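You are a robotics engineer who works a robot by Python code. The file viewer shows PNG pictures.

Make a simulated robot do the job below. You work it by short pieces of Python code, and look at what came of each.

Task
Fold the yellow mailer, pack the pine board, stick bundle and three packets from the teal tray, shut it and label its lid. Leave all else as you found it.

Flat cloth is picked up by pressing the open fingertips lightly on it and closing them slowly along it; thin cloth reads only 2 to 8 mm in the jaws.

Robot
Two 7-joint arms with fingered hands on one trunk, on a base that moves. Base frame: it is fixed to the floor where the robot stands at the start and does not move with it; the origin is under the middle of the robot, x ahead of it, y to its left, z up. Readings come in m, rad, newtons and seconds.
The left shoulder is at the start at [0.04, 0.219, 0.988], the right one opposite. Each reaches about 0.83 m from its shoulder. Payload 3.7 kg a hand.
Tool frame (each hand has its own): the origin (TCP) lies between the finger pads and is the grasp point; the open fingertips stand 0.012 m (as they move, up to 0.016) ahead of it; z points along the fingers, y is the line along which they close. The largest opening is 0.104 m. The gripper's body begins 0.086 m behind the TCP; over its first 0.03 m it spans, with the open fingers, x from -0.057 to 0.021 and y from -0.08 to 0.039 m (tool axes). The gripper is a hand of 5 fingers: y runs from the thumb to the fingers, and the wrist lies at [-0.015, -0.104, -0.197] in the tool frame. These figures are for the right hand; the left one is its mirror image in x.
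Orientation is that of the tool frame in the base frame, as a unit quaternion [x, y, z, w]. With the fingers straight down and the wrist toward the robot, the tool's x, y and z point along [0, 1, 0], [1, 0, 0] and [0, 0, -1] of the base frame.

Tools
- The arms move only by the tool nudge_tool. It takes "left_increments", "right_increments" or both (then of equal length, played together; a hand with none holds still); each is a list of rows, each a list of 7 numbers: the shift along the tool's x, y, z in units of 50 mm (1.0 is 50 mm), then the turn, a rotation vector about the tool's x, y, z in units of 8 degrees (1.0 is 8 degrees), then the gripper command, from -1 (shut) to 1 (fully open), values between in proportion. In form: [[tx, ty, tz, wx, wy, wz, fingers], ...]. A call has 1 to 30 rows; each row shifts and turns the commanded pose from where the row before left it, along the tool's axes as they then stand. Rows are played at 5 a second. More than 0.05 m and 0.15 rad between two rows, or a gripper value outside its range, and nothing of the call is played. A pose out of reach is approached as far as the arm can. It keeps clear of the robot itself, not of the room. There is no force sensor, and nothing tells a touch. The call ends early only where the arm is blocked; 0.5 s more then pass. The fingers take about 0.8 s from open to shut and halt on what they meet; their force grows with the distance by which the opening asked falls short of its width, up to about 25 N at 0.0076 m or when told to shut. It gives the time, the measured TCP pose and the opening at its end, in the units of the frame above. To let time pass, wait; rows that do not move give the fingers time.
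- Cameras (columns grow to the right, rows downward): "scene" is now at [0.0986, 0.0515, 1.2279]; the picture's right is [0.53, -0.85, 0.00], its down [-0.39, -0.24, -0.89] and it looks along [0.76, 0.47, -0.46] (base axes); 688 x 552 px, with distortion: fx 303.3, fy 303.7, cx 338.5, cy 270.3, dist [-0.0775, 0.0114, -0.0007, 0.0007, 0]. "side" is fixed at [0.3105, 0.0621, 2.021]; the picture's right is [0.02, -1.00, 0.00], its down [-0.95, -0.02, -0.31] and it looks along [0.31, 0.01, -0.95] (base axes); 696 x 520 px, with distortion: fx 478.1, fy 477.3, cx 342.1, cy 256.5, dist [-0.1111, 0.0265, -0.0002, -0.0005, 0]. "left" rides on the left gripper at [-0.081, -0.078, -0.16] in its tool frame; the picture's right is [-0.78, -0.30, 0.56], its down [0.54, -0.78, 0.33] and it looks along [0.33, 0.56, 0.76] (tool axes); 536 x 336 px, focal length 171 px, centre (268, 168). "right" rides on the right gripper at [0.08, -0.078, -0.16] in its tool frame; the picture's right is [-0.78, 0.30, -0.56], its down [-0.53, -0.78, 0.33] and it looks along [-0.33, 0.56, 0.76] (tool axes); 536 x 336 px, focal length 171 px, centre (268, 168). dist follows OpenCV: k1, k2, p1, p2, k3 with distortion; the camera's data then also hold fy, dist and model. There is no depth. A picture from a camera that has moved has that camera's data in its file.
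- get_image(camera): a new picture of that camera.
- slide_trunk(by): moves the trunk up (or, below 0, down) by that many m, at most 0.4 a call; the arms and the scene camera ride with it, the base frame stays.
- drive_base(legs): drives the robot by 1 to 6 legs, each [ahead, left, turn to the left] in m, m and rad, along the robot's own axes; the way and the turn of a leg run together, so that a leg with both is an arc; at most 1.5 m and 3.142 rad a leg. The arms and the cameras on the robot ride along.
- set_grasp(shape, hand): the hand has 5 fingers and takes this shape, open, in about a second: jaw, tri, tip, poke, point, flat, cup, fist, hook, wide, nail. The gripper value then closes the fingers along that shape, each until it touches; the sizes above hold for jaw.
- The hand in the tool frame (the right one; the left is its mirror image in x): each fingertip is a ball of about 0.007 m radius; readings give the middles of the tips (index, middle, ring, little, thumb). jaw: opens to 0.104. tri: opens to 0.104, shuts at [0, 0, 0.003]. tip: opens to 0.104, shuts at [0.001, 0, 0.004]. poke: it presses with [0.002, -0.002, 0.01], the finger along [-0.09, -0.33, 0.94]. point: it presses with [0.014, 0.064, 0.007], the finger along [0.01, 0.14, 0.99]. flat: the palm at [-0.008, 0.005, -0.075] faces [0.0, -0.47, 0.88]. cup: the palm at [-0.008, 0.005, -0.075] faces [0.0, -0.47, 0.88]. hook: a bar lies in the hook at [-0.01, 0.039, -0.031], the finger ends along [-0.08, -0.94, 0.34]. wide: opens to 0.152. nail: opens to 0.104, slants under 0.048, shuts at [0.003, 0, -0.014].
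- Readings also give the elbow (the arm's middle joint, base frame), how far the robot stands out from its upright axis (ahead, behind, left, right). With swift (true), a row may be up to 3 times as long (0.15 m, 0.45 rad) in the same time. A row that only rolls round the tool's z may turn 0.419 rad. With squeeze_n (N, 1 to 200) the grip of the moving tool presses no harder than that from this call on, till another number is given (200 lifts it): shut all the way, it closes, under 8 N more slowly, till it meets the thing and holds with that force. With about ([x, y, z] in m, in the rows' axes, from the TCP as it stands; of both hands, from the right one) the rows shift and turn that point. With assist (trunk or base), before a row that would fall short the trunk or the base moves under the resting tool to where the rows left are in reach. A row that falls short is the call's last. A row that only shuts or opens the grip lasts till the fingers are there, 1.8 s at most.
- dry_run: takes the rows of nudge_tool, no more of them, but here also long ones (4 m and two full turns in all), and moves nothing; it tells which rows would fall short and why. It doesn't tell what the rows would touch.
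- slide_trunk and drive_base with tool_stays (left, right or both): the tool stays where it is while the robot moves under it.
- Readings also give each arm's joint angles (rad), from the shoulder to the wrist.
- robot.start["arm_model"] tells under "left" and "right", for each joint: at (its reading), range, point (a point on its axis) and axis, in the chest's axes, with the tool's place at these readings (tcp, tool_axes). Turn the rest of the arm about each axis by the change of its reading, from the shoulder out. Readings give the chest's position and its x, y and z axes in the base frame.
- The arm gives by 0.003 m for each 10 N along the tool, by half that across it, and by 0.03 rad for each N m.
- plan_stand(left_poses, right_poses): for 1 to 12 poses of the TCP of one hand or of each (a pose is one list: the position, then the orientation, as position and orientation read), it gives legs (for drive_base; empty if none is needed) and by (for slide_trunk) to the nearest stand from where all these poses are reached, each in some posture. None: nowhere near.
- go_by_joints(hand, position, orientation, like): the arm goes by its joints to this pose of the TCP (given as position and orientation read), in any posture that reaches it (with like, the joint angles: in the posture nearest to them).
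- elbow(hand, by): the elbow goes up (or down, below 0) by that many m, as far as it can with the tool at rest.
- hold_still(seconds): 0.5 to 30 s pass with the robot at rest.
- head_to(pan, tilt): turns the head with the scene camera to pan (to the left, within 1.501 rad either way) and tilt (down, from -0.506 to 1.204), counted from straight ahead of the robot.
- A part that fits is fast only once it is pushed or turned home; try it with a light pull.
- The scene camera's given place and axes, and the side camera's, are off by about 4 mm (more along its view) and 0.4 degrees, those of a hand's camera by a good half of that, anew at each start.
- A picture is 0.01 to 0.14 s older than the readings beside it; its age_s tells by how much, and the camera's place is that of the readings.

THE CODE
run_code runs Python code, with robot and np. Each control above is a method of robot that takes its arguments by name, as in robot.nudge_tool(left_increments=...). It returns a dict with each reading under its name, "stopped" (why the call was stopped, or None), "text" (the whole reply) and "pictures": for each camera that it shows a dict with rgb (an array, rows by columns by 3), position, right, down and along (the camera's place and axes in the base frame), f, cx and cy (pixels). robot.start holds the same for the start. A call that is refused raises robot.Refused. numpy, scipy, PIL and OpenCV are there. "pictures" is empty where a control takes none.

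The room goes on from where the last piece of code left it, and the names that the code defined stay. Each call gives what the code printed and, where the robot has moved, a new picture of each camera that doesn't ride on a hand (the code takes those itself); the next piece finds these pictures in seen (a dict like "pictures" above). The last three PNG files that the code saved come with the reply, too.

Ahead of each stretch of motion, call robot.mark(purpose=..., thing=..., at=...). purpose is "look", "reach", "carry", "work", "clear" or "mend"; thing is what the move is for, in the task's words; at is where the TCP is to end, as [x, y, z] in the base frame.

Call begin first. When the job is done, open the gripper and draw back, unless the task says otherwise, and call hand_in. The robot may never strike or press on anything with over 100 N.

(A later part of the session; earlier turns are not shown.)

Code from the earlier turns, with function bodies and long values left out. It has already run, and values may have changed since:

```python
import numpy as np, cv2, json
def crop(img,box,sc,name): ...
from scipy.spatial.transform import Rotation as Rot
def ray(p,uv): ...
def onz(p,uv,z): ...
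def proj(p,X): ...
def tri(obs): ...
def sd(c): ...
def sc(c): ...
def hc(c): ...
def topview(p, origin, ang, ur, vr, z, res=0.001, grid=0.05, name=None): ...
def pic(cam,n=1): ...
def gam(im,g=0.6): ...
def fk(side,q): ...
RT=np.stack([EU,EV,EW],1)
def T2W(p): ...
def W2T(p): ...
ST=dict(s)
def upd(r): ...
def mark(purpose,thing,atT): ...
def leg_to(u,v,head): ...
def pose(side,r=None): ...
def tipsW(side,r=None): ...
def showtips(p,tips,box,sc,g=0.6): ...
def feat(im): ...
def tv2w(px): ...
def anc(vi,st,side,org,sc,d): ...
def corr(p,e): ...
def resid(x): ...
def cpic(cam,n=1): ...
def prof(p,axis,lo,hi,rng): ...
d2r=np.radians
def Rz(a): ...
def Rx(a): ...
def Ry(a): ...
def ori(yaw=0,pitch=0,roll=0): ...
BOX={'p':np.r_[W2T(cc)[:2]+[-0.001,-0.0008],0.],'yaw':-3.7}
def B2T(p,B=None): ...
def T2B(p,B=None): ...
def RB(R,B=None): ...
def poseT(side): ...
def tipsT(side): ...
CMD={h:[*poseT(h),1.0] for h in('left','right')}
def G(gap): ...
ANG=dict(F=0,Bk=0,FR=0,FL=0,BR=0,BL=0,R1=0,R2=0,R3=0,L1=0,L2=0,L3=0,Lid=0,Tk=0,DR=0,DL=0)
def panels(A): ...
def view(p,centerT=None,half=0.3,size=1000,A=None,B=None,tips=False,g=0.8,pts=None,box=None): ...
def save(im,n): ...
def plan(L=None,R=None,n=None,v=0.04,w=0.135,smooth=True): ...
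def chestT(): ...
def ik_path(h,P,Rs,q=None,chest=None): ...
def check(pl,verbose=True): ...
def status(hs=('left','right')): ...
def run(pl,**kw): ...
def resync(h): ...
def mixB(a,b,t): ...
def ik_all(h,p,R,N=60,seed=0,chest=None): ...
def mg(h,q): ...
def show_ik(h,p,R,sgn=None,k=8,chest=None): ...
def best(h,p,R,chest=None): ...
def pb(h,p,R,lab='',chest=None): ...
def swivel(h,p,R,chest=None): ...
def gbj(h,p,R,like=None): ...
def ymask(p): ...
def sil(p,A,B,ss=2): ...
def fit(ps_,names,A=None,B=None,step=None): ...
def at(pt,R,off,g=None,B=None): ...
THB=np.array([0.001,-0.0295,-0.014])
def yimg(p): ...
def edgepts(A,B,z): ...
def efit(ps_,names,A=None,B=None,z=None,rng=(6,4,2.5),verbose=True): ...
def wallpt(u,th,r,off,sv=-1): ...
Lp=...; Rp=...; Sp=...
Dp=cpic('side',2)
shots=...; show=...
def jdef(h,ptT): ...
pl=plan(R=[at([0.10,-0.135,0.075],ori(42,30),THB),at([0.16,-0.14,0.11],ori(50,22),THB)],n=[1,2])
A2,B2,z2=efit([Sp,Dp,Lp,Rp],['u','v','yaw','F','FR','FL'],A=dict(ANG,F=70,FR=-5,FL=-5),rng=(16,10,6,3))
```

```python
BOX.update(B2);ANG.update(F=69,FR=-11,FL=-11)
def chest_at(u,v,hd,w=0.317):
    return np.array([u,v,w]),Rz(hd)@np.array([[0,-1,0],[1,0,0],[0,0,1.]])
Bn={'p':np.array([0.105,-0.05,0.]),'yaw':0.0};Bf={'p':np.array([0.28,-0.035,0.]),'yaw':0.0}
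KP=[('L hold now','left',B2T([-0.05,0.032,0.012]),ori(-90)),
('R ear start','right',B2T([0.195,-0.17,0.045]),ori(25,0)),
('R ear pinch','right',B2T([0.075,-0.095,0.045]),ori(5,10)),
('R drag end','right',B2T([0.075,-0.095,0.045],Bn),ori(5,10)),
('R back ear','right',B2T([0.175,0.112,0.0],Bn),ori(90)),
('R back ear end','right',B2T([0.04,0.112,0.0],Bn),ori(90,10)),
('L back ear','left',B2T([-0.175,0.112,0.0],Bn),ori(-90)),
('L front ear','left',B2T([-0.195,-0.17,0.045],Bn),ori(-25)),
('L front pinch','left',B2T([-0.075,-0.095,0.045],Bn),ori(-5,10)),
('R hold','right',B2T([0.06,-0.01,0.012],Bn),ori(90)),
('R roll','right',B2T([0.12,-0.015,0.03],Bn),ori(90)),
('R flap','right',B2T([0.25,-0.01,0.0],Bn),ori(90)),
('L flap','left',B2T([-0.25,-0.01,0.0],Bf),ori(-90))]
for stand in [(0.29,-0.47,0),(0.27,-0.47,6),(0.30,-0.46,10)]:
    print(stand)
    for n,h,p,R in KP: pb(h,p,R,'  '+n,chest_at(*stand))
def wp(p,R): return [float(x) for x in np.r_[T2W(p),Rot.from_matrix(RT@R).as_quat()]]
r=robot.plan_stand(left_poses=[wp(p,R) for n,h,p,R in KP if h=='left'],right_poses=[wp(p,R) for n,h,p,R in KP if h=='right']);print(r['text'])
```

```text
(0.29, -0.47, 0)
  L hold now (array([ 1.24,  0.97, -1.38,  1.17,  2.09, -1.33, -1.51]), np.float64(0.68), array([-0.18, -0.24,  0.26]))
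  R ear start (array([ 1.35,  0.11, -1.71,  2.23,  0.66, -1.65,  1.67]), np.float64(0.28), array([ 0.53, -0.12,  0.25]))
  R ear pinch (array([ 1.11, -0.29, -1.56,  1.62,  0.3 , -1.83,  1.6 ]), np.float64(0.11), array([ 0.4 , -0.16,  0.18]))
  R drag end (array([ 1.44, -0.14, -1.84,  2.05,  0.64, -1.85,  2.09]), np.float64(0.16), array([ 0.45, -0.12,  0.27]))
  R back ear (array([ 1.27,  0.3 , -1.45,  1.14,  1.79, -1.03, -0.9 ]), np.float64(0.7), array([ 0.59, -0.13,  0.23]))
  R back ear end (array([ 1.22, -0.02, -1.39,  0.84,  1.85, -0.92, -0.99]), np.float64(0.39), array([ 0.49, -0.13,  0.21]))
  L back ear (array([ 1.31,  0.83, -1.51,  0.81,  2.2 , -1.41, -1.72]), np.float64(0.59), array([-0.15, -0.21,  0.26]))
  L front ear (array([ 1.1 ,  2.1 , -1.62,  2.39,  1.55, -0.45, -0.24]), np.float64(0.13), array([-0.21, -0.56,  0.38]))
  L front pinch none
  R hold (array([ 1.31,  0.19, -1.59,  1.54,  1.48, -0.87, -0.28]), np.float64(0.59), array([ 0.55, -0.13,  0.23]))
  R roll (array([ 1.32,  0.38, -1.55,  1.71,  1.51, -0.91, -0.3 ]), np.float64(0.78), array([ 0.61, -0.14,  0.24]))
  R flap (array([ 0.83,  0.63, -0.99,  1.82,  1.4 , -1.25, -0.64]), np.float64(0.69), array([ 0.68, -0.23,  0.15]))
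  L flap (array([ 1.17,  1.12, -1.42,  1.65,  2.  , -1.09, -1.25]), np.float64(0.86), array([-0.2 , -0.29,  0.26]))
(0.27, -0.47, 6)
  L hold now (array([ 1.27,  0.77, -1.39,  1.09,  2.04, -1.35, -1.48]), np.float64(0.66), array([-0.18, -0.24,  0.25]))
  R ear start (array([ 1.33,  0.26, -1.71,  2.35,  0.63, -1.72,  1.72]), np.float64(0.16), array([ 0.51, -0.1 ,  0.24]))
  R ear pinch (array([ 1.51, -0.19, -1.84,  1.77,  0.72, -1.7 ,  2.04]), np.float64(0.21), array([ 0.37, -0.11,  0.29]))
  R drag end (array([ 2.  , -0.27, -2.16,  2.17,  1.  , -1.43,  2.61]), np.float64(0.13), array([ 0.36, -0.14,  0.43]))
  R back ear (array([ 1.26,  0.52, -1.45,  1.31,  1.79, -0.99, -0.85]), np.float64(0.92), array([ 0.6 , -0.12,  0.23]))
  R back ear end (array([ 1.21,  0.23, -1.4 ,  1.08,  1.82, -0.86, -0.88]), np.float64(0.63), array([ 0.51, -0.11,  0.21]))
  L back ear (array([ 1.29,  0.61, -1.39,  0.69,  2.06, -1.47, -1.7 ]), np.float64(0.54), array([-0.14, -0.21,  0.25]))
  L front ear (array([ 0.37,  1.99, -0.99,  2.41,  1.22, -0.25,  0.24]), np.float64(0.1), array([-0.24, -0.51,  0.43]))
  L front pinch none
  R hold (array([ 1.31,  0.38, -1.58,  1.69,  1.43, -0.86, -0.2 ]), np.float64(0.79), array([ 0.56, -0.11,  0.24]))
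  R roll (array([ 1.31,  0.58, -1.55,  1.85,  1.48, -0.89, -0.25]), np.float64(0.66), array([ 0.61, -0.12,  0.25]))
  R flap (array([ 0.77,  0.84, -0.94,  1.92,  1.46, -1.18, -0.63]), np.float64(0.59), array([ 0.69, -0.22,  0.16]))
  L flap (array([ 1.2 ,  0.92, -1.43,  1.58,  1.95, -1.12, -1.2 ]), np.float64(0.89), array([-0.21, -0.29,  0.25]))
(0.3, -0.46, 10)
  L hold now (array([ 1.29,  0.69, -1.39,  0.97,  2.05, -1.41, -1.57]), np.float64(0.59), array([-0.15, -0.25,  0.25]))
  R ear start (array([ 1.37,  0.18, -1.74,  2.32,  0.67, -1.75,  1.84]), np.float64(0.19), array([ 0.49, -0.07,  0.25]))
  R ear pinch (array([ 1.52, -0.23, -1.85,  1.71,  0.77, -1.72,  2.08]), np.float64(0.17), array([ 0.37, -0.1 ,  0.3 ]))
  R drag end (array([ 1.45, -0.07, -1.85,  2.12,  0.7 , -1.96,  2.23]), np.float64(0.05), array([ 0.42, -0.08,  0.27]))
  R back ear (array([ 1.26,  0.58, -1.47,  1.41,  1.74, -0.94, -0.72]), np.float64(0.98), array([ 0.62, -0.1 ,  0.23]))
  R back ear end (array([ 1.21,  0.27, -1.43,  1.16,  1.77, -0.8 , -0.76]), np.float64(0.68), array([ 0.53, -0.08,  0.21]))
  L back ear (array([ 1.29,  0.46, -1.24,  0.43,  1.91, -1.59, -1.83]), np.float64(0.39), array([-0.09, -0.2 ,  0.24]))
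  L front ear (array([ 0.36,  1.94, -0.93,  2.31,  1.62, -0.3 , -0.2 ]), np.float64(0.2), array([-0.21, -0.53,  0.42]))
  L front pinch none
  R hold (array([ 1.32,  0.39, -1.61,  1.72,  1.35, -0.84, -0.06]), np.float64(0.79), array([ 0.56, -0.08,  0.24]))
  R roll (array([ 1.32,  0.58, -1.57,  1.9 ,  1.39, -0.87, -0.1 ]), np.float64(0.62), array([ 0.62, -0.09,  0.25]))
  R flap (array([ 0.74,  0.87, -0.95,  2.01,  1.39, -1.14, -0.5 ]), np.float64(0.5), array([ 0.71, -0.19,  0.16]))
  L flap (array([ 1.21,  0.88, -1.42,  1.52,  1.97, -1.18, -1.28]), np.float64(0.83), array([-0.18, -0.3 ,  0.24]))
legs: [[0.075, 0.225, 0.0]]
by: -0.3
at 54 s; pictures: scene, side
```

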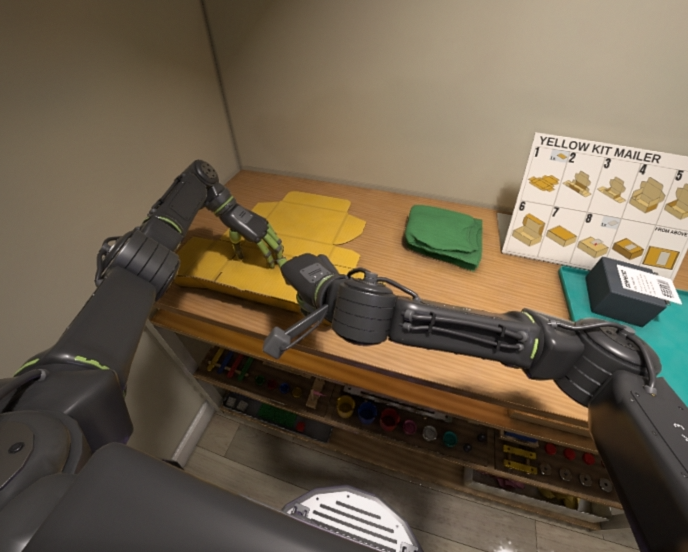

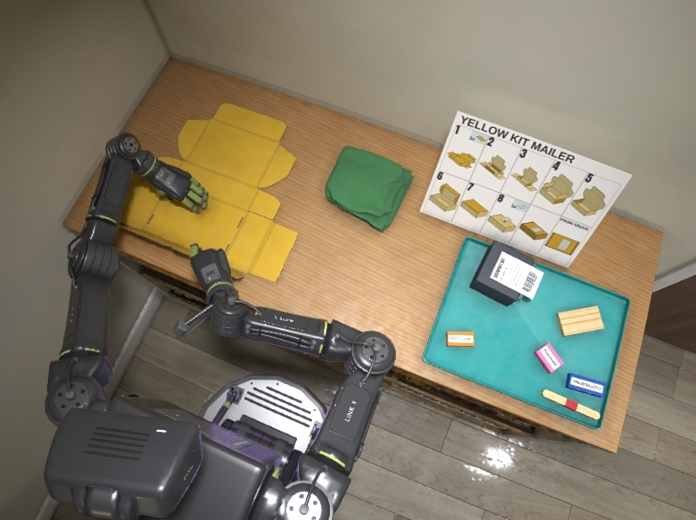

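```python
ZT=0.0015
TH0=np.array([0.0005,-0.059,0.002])
def earpt(su,sv,th,ph,a,h,off):
    t=d2r(th);f=d2r(ph);eh=np.array([0,sv*np.cos(t),np.sin(t)]);en=np.array([0,-sv*np.sin(t),np.cos(t)]);U=np.array([su,0,0.])
    return np.array([su*0.1203,sv*0.0793,ZT])+h*eh+a*(np.cos(f)*U+np.sin(f)*en)+off*(np.sin(f)*U-np.cos(f)*en)
Rp_=ori(60,38)
W=[at(earpt(1,-1,69,-11,0.06,0.075,0.03),ori(56,32),TH0,1),at(earpt(1,-1,69,-11,0.058,0.046,0.018),Rp_,TH0,1)]
pl=plan(R=W,n=[3,2]);mark('reach','front right ear of the yellow mailer',pl['right']['P'][-1])
SW=[(15,72),(45,76),(70,76),(95,71),(120,65),(150,58),(178,51)]
if check(pl):
    run(pl)
    pl=plan(R=[at(earpt(1,-1,th,ph,0.055,0.045,0.011),Rp_,TH0,1) for ph,th in SW[:4]],n=[2,2,1,1])
    mark('work','front right ear of the yellow mailer',at(earpt(1,-1,51,178,0.055,0.045,0.011),Rp_,TH0,1)[0])
    if check(pl):
        run(pl);shots()
        A2,B2,z2=efit([Sp,Dp,Lp,Rp],['u','v','yaw','F','FR','FL'],A=dict(ANG,F=72,FR=92),rng=(10,6,3));show(A2,B2)
```

```text
right 5 rows; ik err 0.0002 q end [ 1.02  0.23 -1.5   1.81  0.07 -0.59  1.02] elbow min u,w 0.581 0.154 max v -0.183 wrist min u,w 0.293 0.163
dry: every row is in reach
TEXT: ["right joints allow a turn about the tool's z of: [1.222, -2.618]"]
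right T [ 0.1501 -0.0996  0.0715] err mm [-0.   1.9 -0.5] deg [0.6 0.1 0. ] gap 0.1037 q [1.009, 0.239, -1.487, 1.812, 0.059, -0.576, 1.004] elbow [ 0.63 -0.22  0.15]
right 6 rows; ik err 0.0002 q end [ 1.22  0.05 -1.54  1.42  0.29 -0.39  0.98] elbow min u,w 0.57 0.152 max v -0.183 wrist min u,w 0.287 0.163
dry: every row is in reach
TEXT: ["right joints allow a turn about the tool's z of: [1.047, -1.745]"]
right T [ 0.1028 -0.0221  0.1008] err mm [ 0.4 -1.7  0.7] deg [ 0.5  0.1 -0. ] gap 0.0981 q [1.215, 0.061, -1.532, 1.44, 0.267, -0.394, 0.988] elbow [ 0.57 -0.19  0.21]
efit [ 0.0144 -0.0019  0.    ] 0.21 z 0.0015 {'F': 76.9, 'FR': 93.5, 'FL': -8.1} n [334, 289, 156, 372] med 0.79
at 57 s; pictures: scene, side, a.png, b.png, c.png
```

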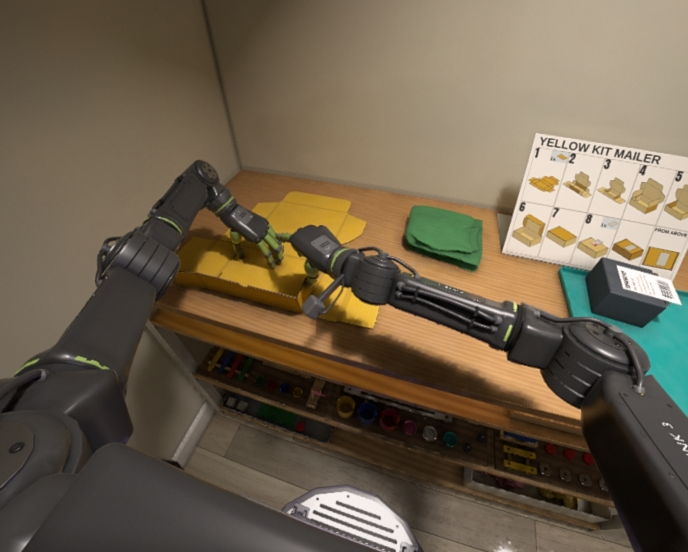

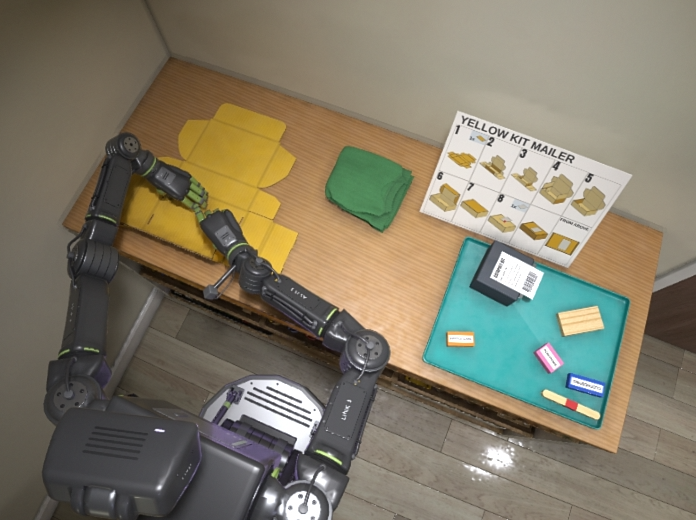

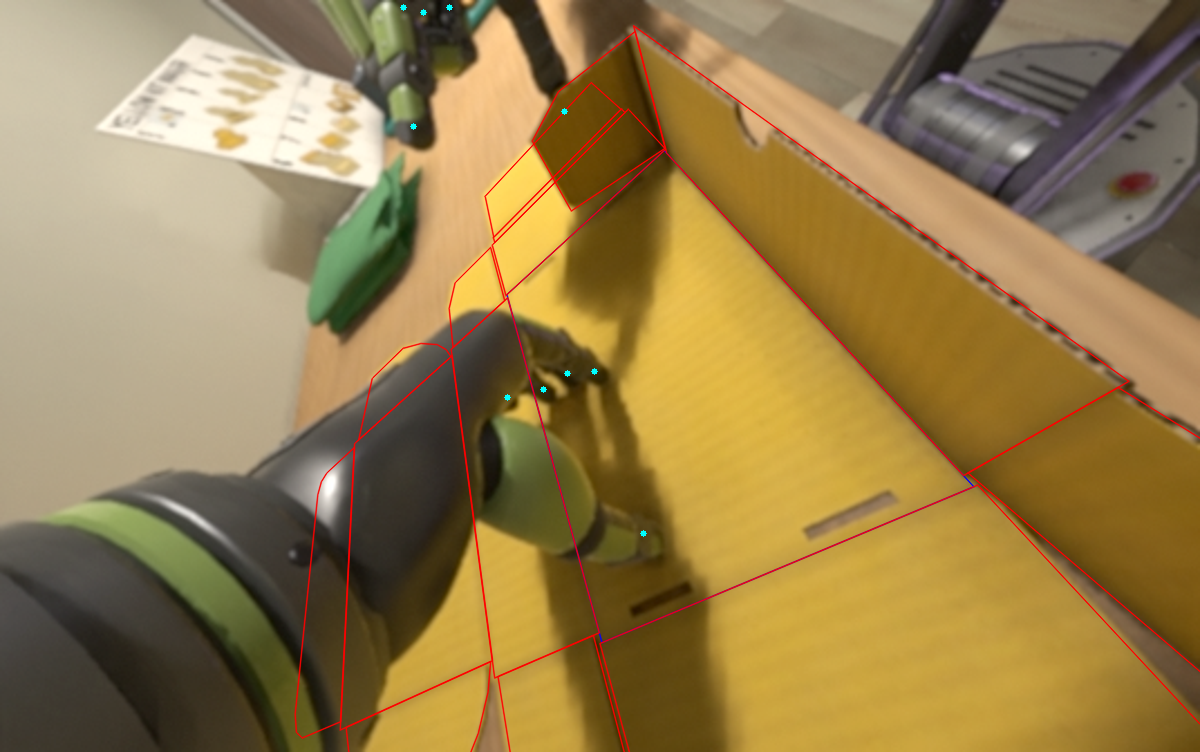

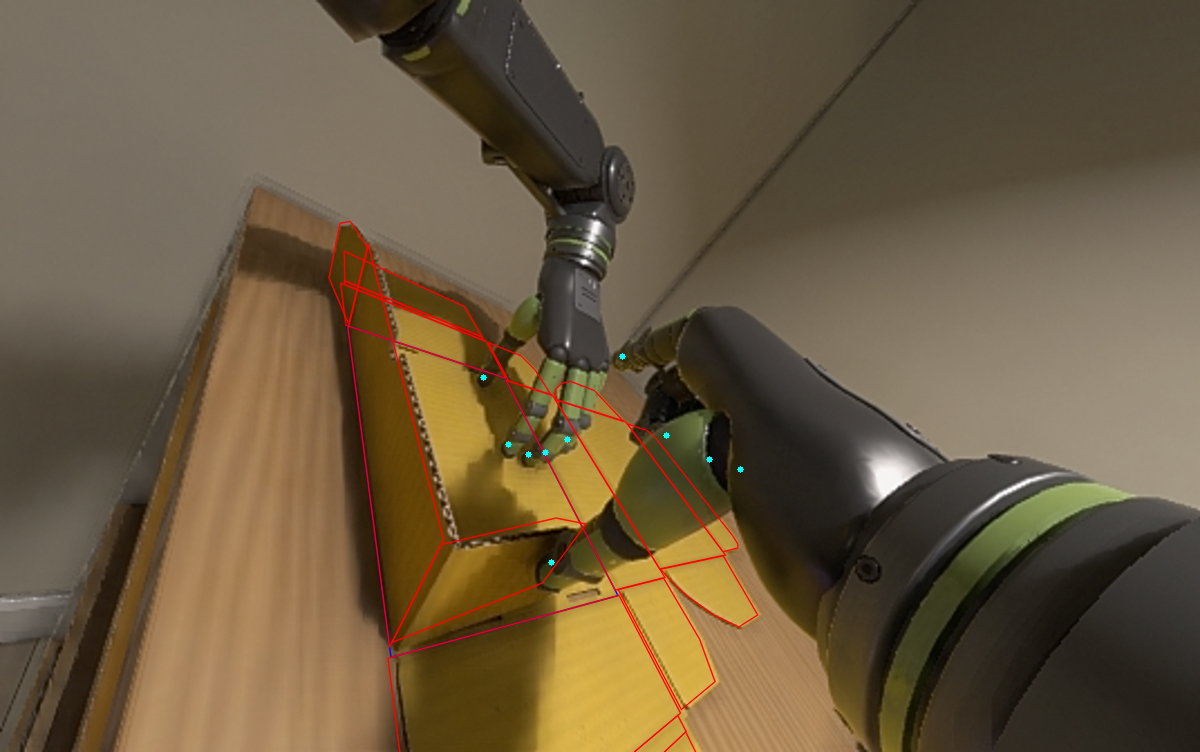

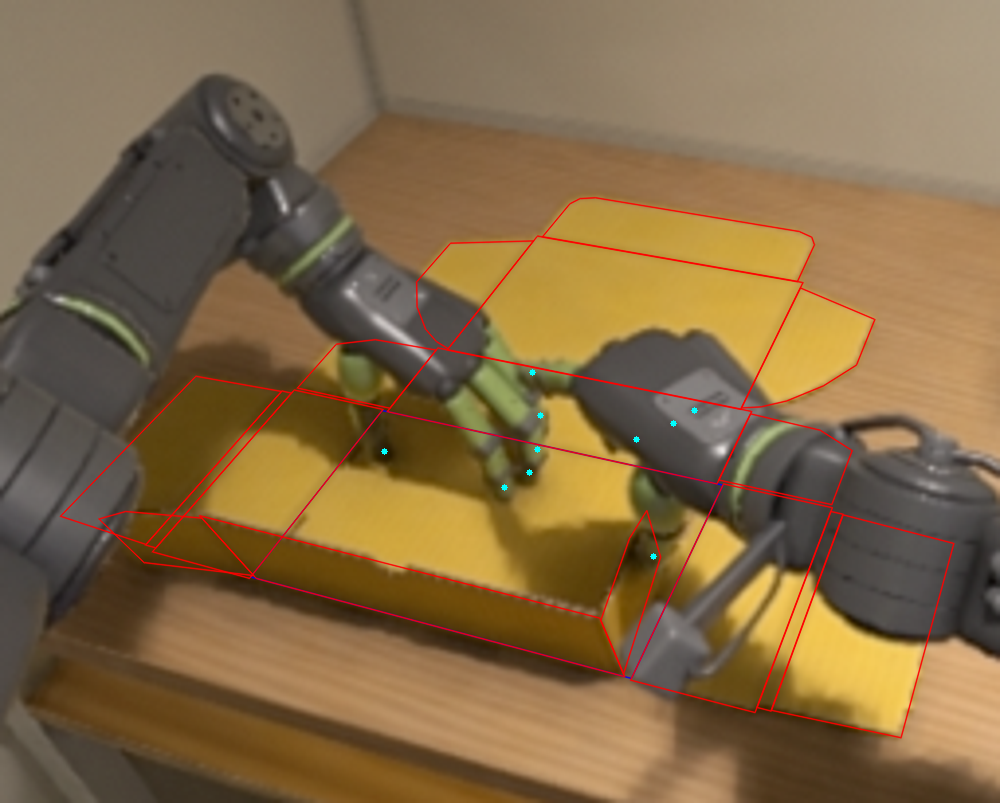

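```python
BOX.update(B2)
pl=plan(R=[at(earpt(1,-1,th,ph,0.055,0.045,0.0105),ori(y,36),TH0,1) for ph,th,y in((122,69,58),(152,60,55),(178,53,52))],n=[1,2,2])
if check(pl):
    run(pl);shots();print(T2B(tipsT('right'))[4].round(4))
    A2,B2,z2=efit([Sp,Dp,Lp,Rp],['u','v','yaw','F','FL'],A=dict(ANG,F=55,FR=170),rng=(10,6,3));show(A2,B2)
```

```text
right 5 rows; ik err 0.0002 q end [ 1.07 -0.16 -1.49  1.4   0.04 -0.71  1.09] elbow min u,w 0.503 0.17 max v -0.184 wrist min u,w 0.212 0.179
dry: every row is in reach
TEXT: ["right joints allow a turn about the tool's z of: [0.524, -1.396]"]
right T [ 0.047  -0.0703  0.0818] err mm [ 3.1 -1.1  0.6] deg [ 0.3 -0.2 -0.1] gap 0.096 q [1.073, -0.147, -1.489, 1.428, 0.037, -0.723, 1.087] elbow [ 0.51 -0.21  0.17]
[ 0.0699 -0.0953  0.0472]
efit [ 0.0148 -0.0027  0.    ] 0.35 z 0.0015 {'F': 46.7, 'FL': -0.3} n [226, 208, 126, 359] med 0.58
at 60 s; pictures: scene, side, a.png, b.png, c.png
```

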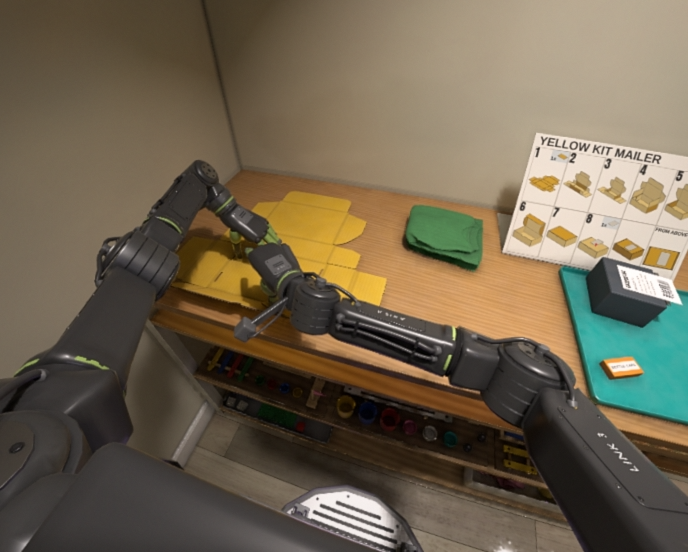

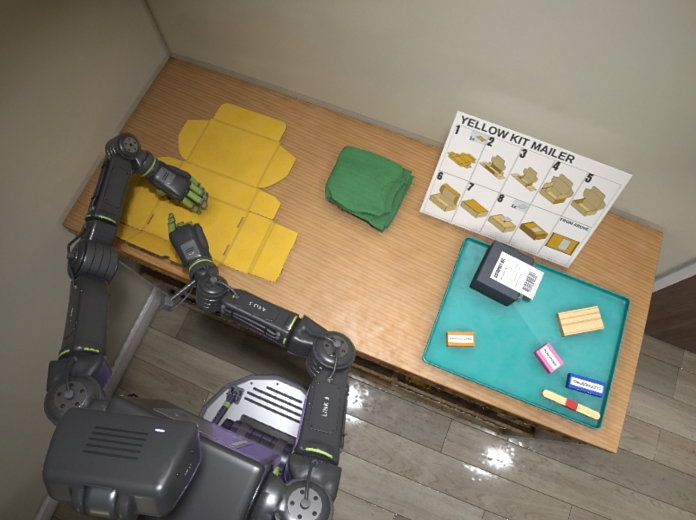

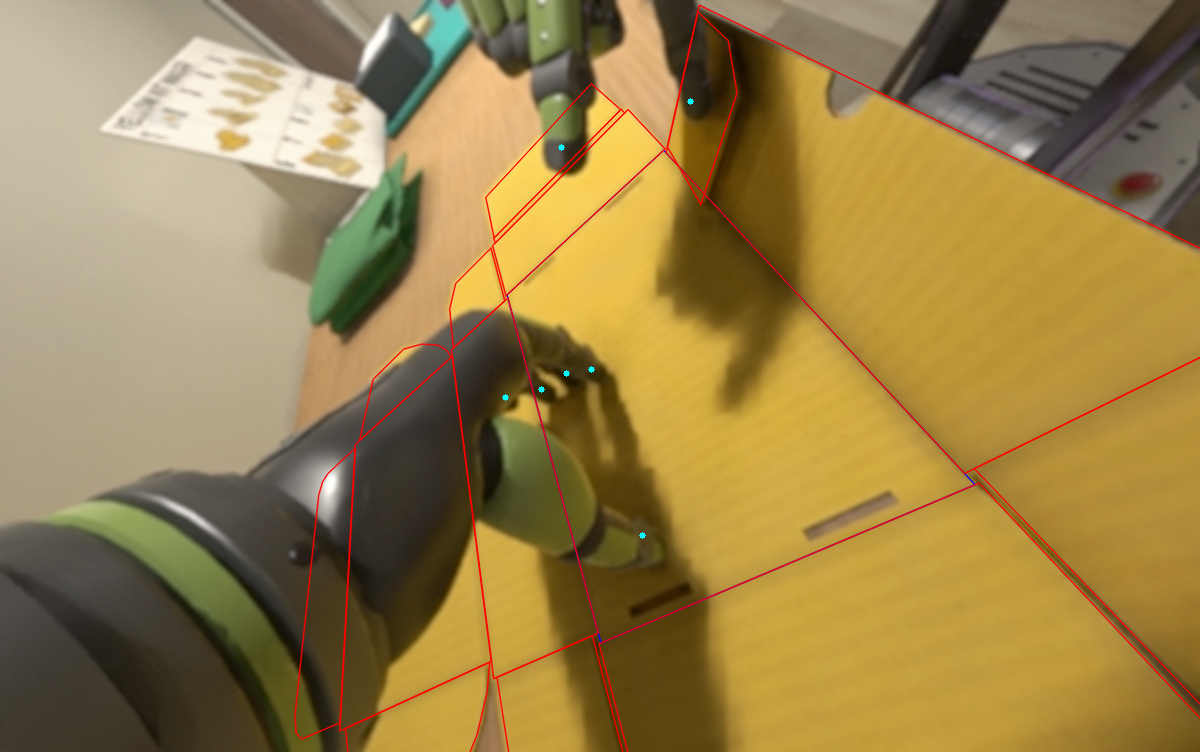

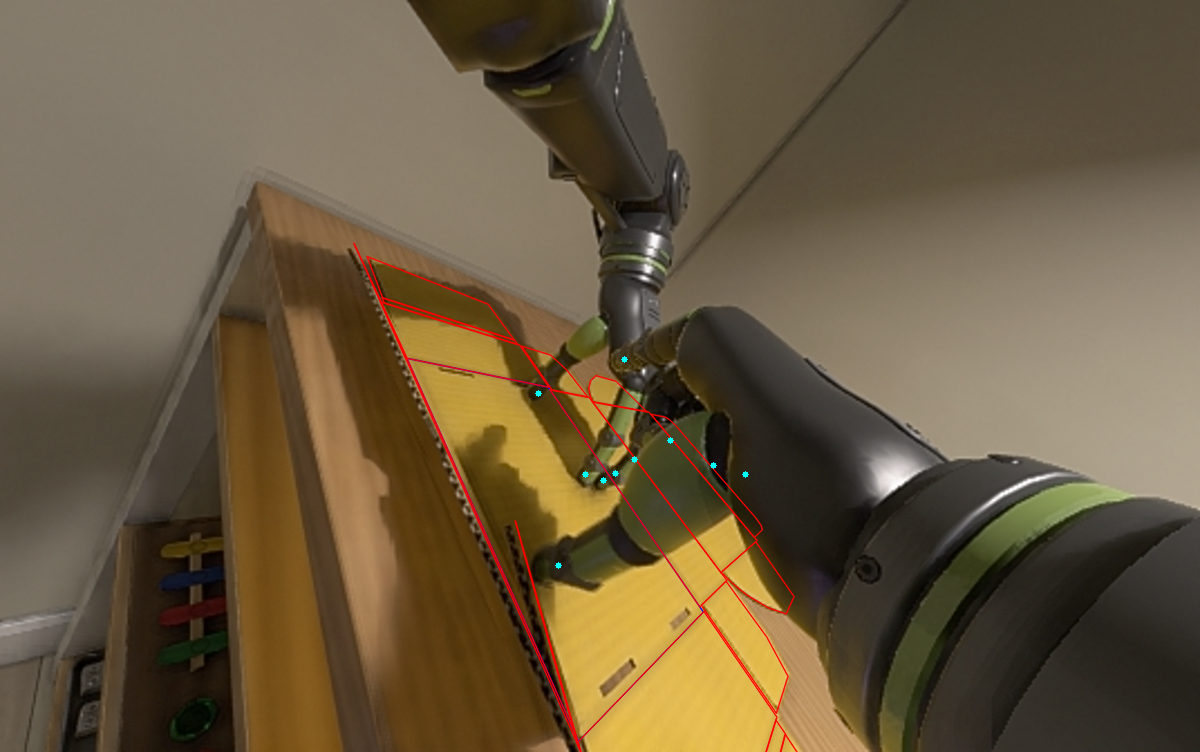

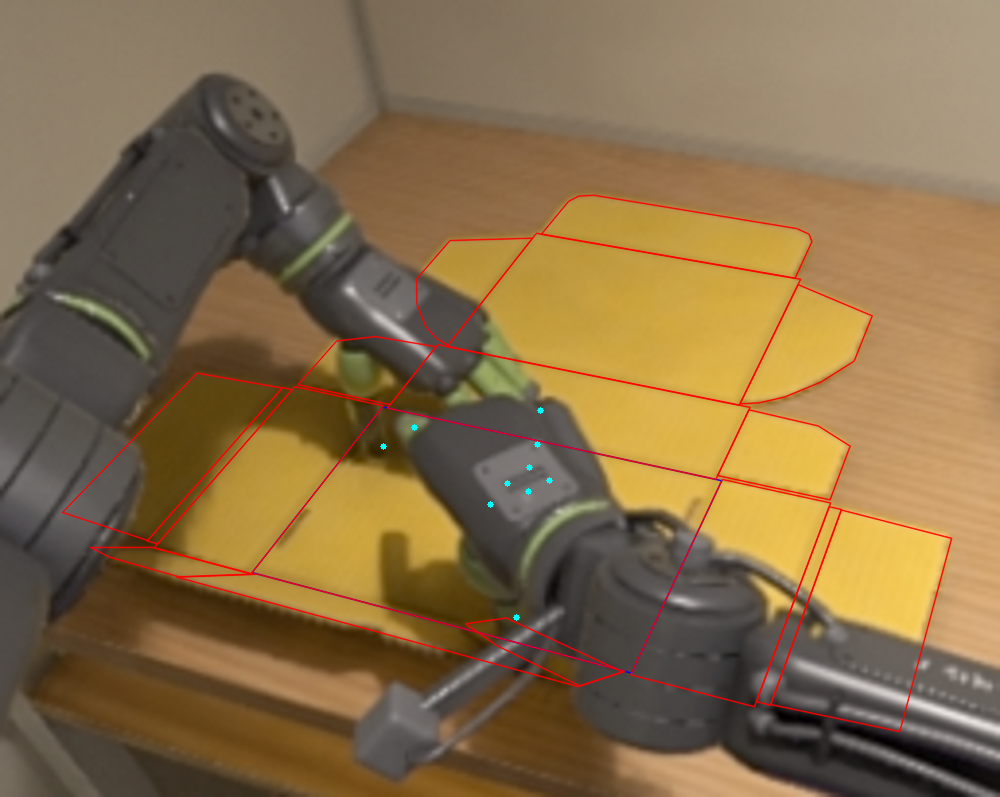

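```python
BOX.update(B2)
pl=plan(R=[at(earpt(1,-1,62,150,0.055,0.06,0.0105),ori(55,36),TH0,1),at([0.115,-0.06,0.105],ori(60,33),TH0,1),at([0.22,-0.035,0.10],ori(75,18),TH0,0.6)],n=[2,2,3])
mark('clear','front right ear of the yellow mailer',pl['right']['P'][-1])
if check(pl):
    run(pl);shots()
    A2,B2,z2=efit([Sp,Dp,Lp,Rp],['u','v','yaw','F','FL'],A=dict(ANG,F=62,FR=88,FL=0),rng=(10,6,3));show(A2,B2)
```

```text
right 7 rows; ik err 0.0002 q end [ 1.76  0.12 -1.97  1.39  2.18 -0.3  -0.41] elbow min u,w 0.504 0.169 max v -0.164 wrist min u,w 0.212 0.179
dry: every row is in reach
TEXT: ["right joints allow a turn about the tool's z of: [0.0, -1.222]"]
right T [ 0.1834 -0.0217  0.1204] err mm [2.  0.1 0.3] deg [ 0.3  0.3 -0.1] gap 0.0898 q [1.656, 0.166, -1.822, 1.403, 1.894, -0.393, -0.243] elbow [ 0.61 -0.17  0.34]
efit [ 0.015 -0.003  0.   ] 0.29 z 0.0015 {'F': 68.2, 'FL': -2.3} n [276, 243, 120, 327] med 0.79
at 62 s; pictures: scene, side, a.png, b.png, c.png
```

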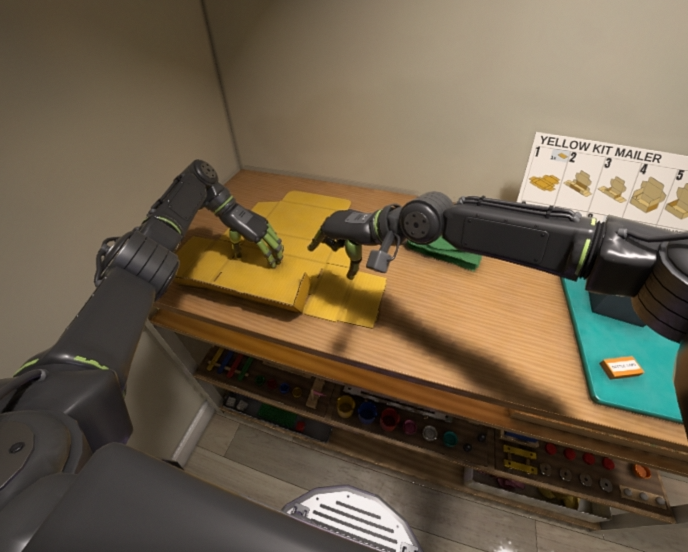

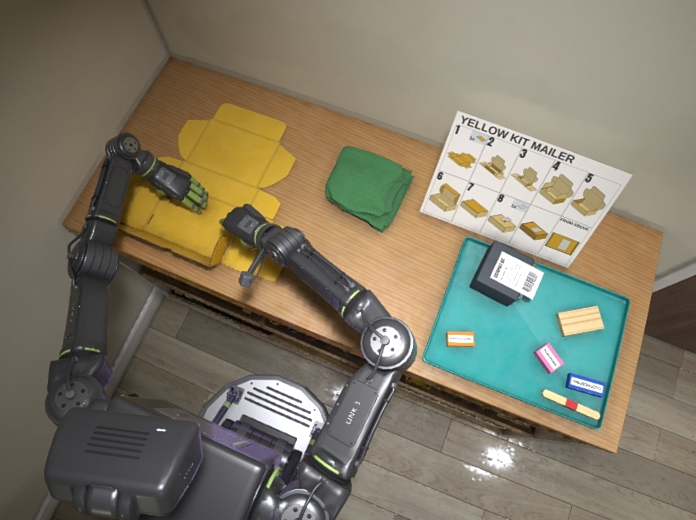

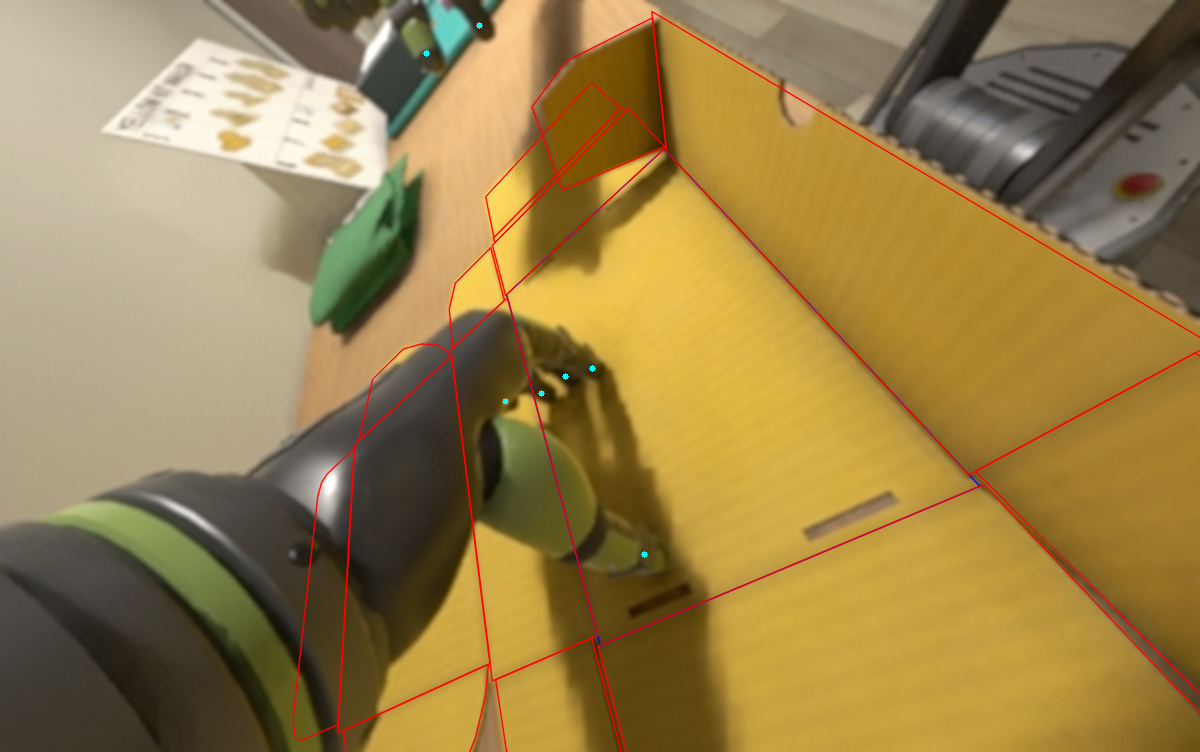

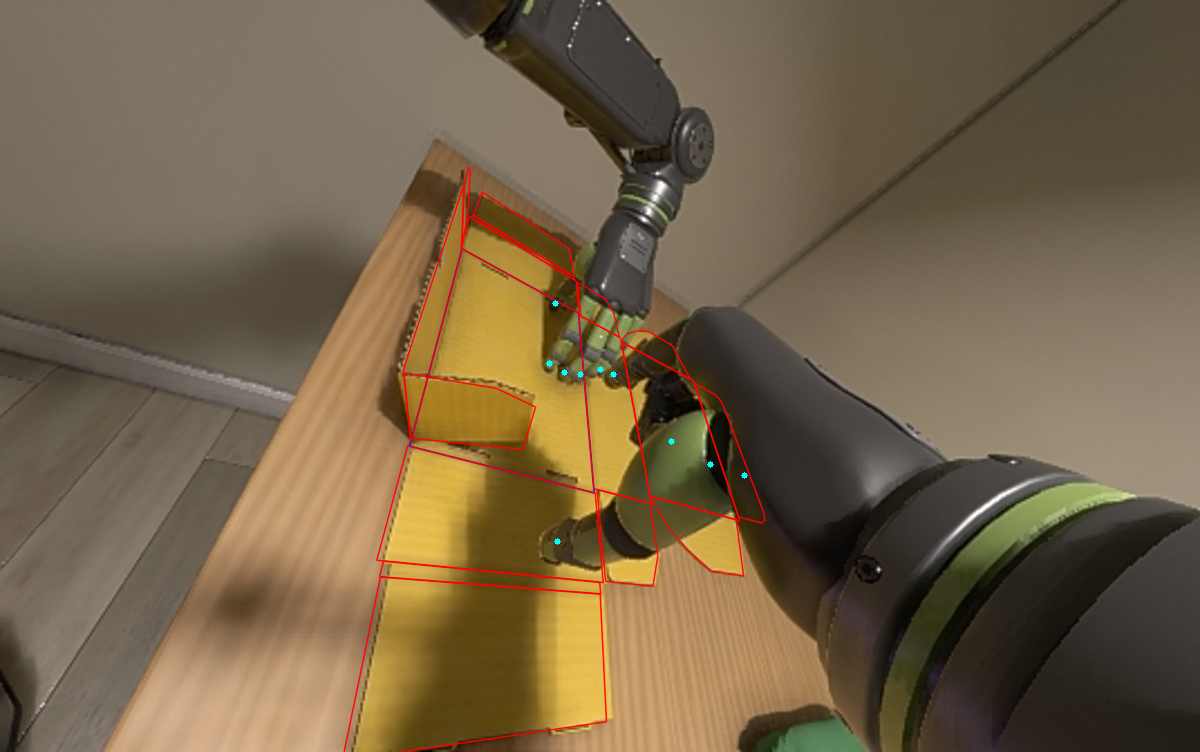

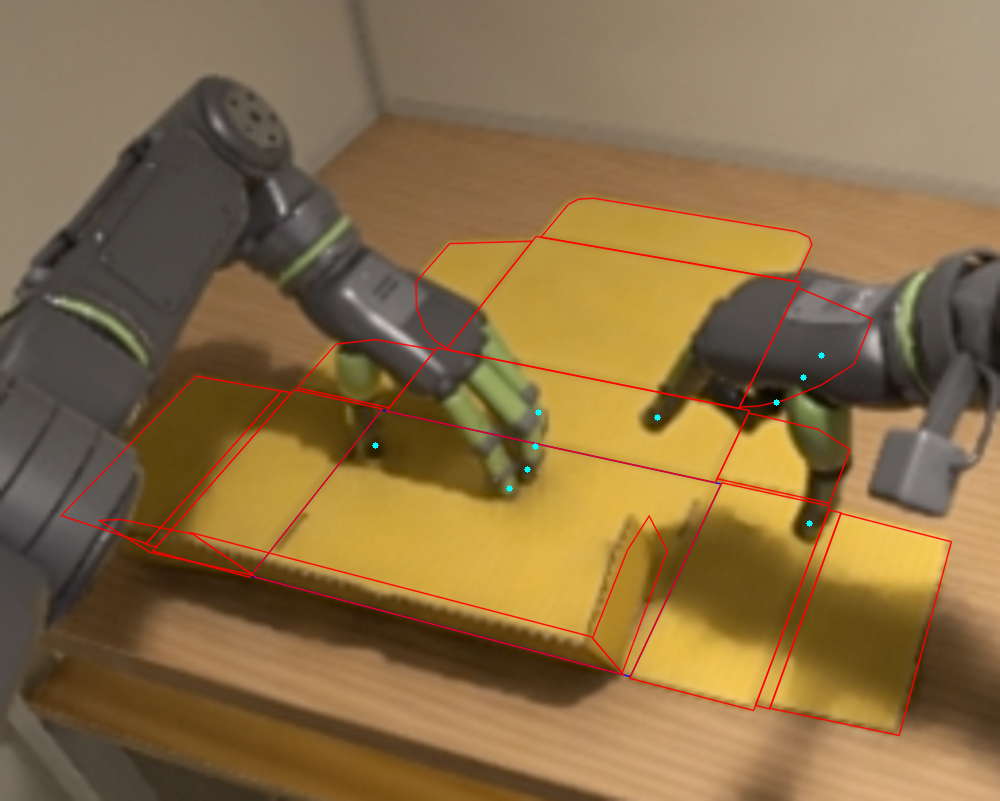

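```python
BOX.update({'p':np.array([0.0147,-0.002,0.]),'yaw':0.3});ANG.update(F=65,FR=96,FL=-3)
Rs=ori(90,2.5);gS=G(0.044)
pl=plan(R=[at([0.287,-0.002,0.035],ori(88,5),THB,gS),at([0.292,0.0,0.013],Rs,THB,gS),at([0.292,0.0,0.004],Rs,THB,gS)],n=[4,2,2])
mark('reach','right side flap of the yellow mailer',pl['right']['P'][-1])
if check(pl):
    run(pl);shots(3);print(T2B(tipsT('right')).round(4),ST['right_fingertips'])
    save(view(Rp,box=(200,130,360,290),A=ANG,tips=True,size=1000,g=0.6),'a.png')
    save(view(Sp,centerT=B2T([0.27,0,0.03]),half=0.09,A=ANG,tips=True,g=0.6),'b.png')
    save(view(Lp,centerT=B2T([0.27,0,0.03]),half=0.12,A=ANG,tips=True,g=0.6),'c.png')
```

```text
right 8 rows; ik err 0.0002 q end [ 1.39  0.16 -1.72  1.06  2.05 -0.83 -0.92] elbow min u,w 0.603 0.255 max v -0.165 wrist min u,w 0.341 0.184
dry: every row is in reach
TEXT: ["right joints allow a turn about the tool's z of: [0.349, -0.524]"]
right T [ 0.2744  0.0023 -0.0043] err mm [-2.2  2.   4.4] deg [ 0.3  0.4 -0.3] gap 0.0433 q [1.381, 0.168, -1.693, 1.061, 2.028, -0.836, -0.925] elbow [ 0.61 -0.17  0.25]
[[0.2319 0.002  0.0112]
 [0.2666 0.0118 0.043 ]
 [0.2699 0.0275 0.052 ]
 [0.271  0.0396 0.0579]
 [0.2902 0.0025 0.0089]] [[0.001, 0.0286, -0.0141], [-0.0091, -0.0044, -0.0475], [-0.0248, -0.0072, -0.0566], [-0.037, -0.008, -0.0625], [0.0003, -0.0297, -0.0147]]
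at 64 s; pictures: scene, side, a.png, b.png, c.png
```

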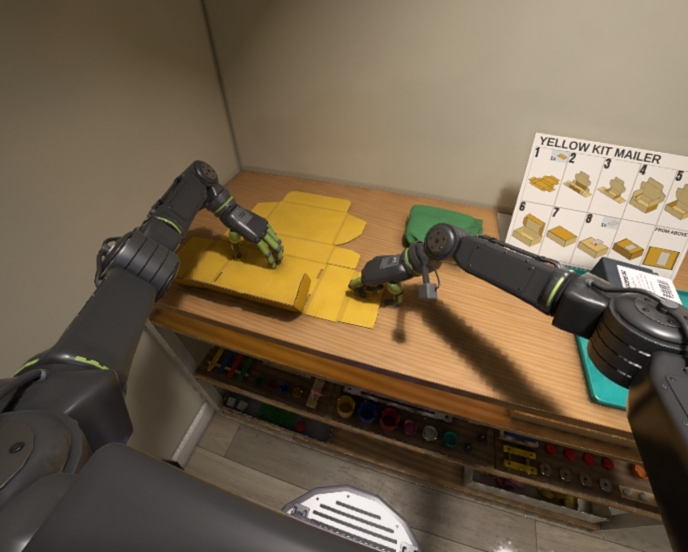

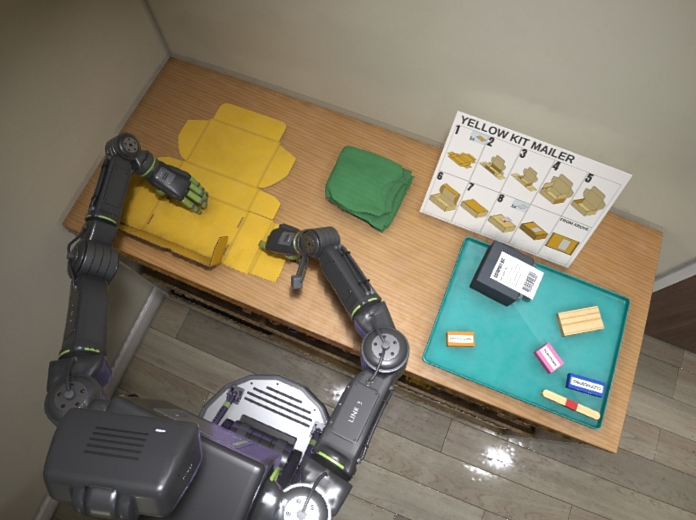

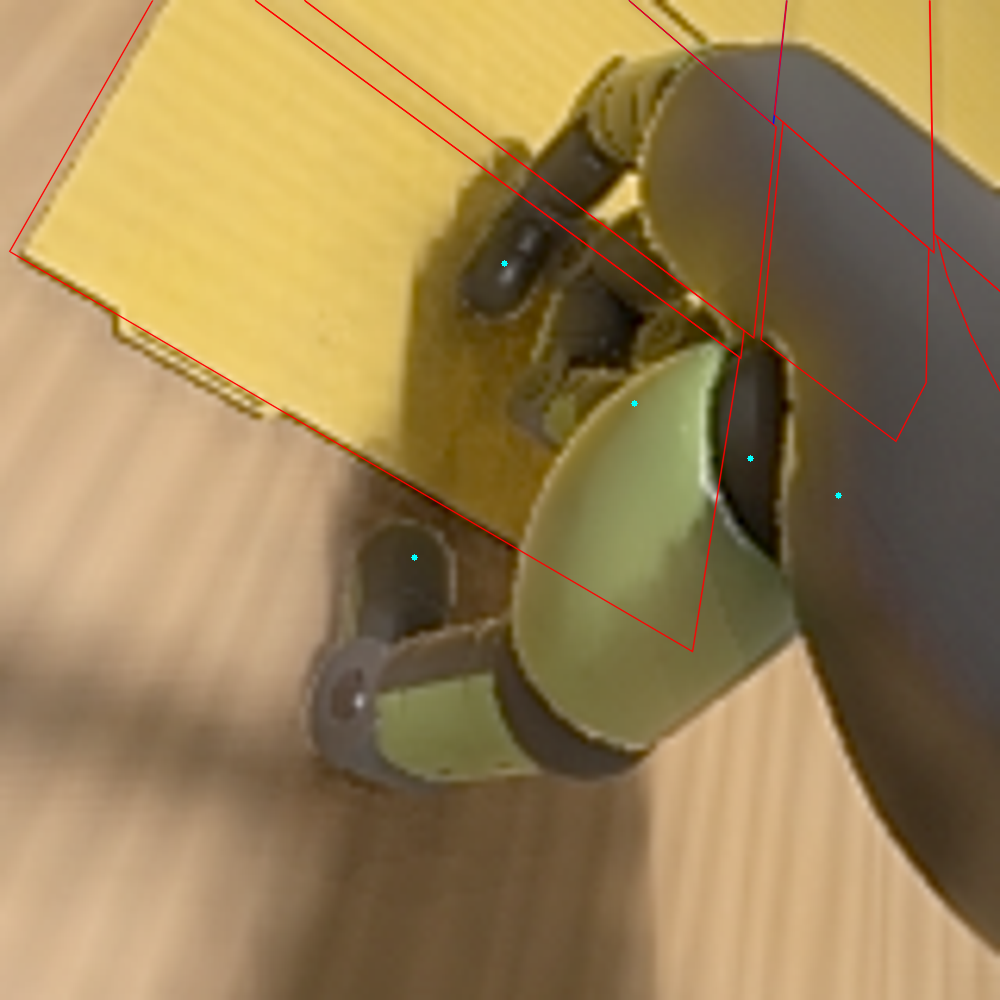

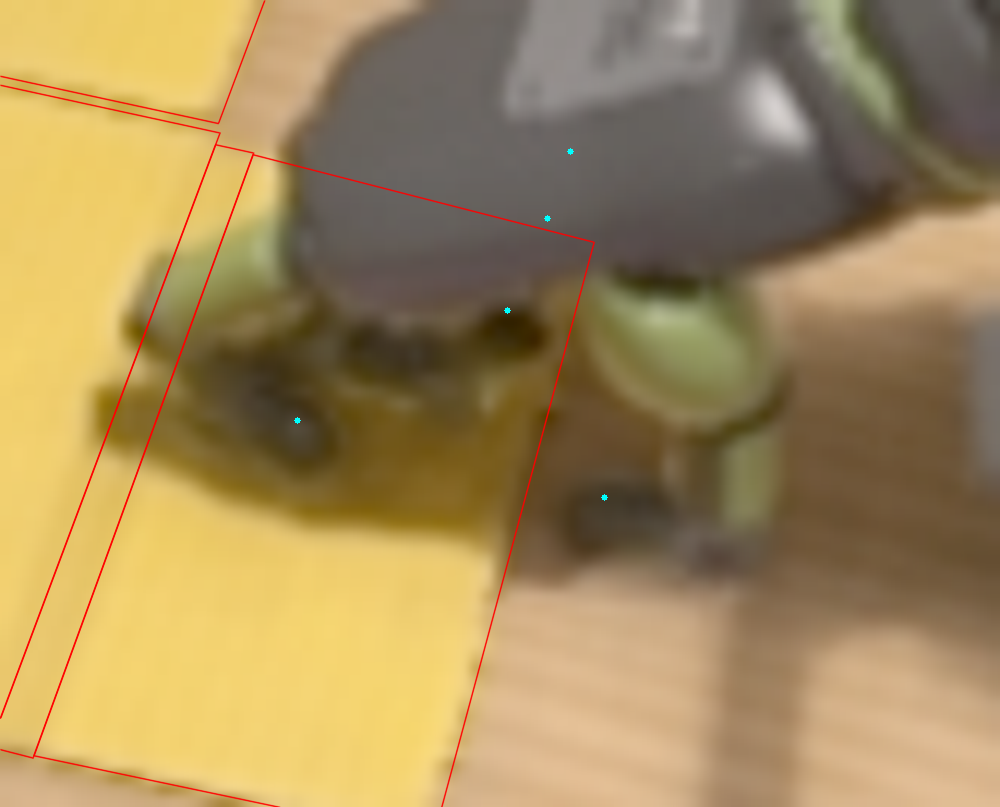

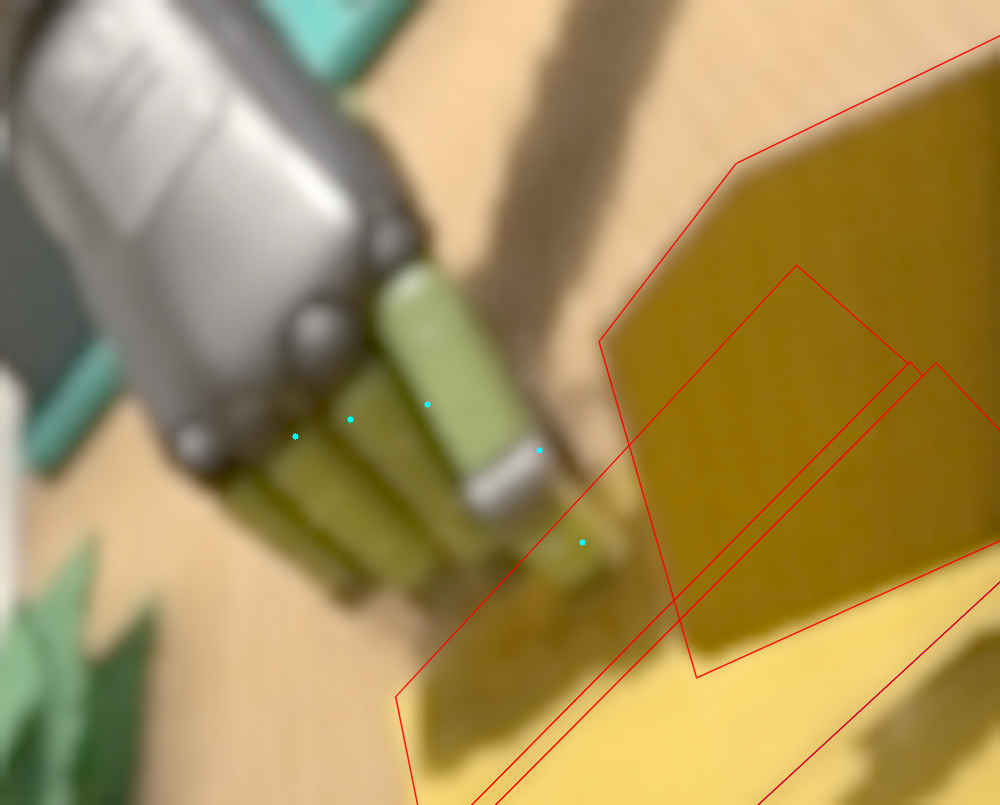

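```python
pl=plan(R=[at([0.279,0.0,0.004],Rs,THB,gS),at([0.273,0.0,0.0045],ori(90,6),THB,gS)],n=[3,2])
mark('work','right side flap of the yellow mailer',pl['right']['P'][-1])
def closeup(c):
    save(view(Rp,box=(200,130,360,290),A=ANG,tips=True,size=1000,g=0.6),'a.png')
    save(view(Sp,centerT=B2T(c),half=0.12,A=ANG,tips=True,g=0.6),'b.png')
run(pl);shots(3);print(T2B(tipsT('right')).round(4),ST['right_fingertips']);status(['left']);closeup([0.25,0,0.03])
efit([Sp,Dp,Lp,Rp],['u','v','yaw','R1']);
```

```text
TEXT: ["right joints allow a turn about the tool's z of: [0.349, -0.524]"]
right T [ 0.2619  0.0028 -0.0037] err mm [5.  2.5 2.6] deg [ 0.5 -0.7 -0.4] gap 0.044 q [1.356, 0.147, -1.66, 1.037, 2.032, -0.82, -0.944] elbow [ 0.6  -0.18  0.25]
[[0.2203 0.002  0.0125]
 [0.2566 0.0112 0.0446]
 [0.2604 0.0275 0.0525]
 [0.2611 0.0388 0.0584]
 [0.2788 0.0016 0.0086]] [[0.0015, 0.0283, -0.0136], [-0.0082, -0.0048, -0.0489], [-0.0246, -0.0077, -0.057], [-0.036, -0.0078, -0.0628], [0.0015, -0.0303, -0.0152]]
left T [-0.0346  0.0321  0.0136] err mm [ 1.3  6.7 11.6] deg [ 1.  -1.6  0.3] gap 0.0907 q [1.192, 0.614, -0.688, 0.447, 1.477, -1.726, -1.848] elbow [-0.04 -0.23  0.23]
efit [ 0.0142 -0.0028  0.    ] 0.27 z 0.0015 {'R1': -1.0} n [285, 242, 135, 259] med 0.74
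at 66 s; pictures: scene, side, a.png, b.png
```

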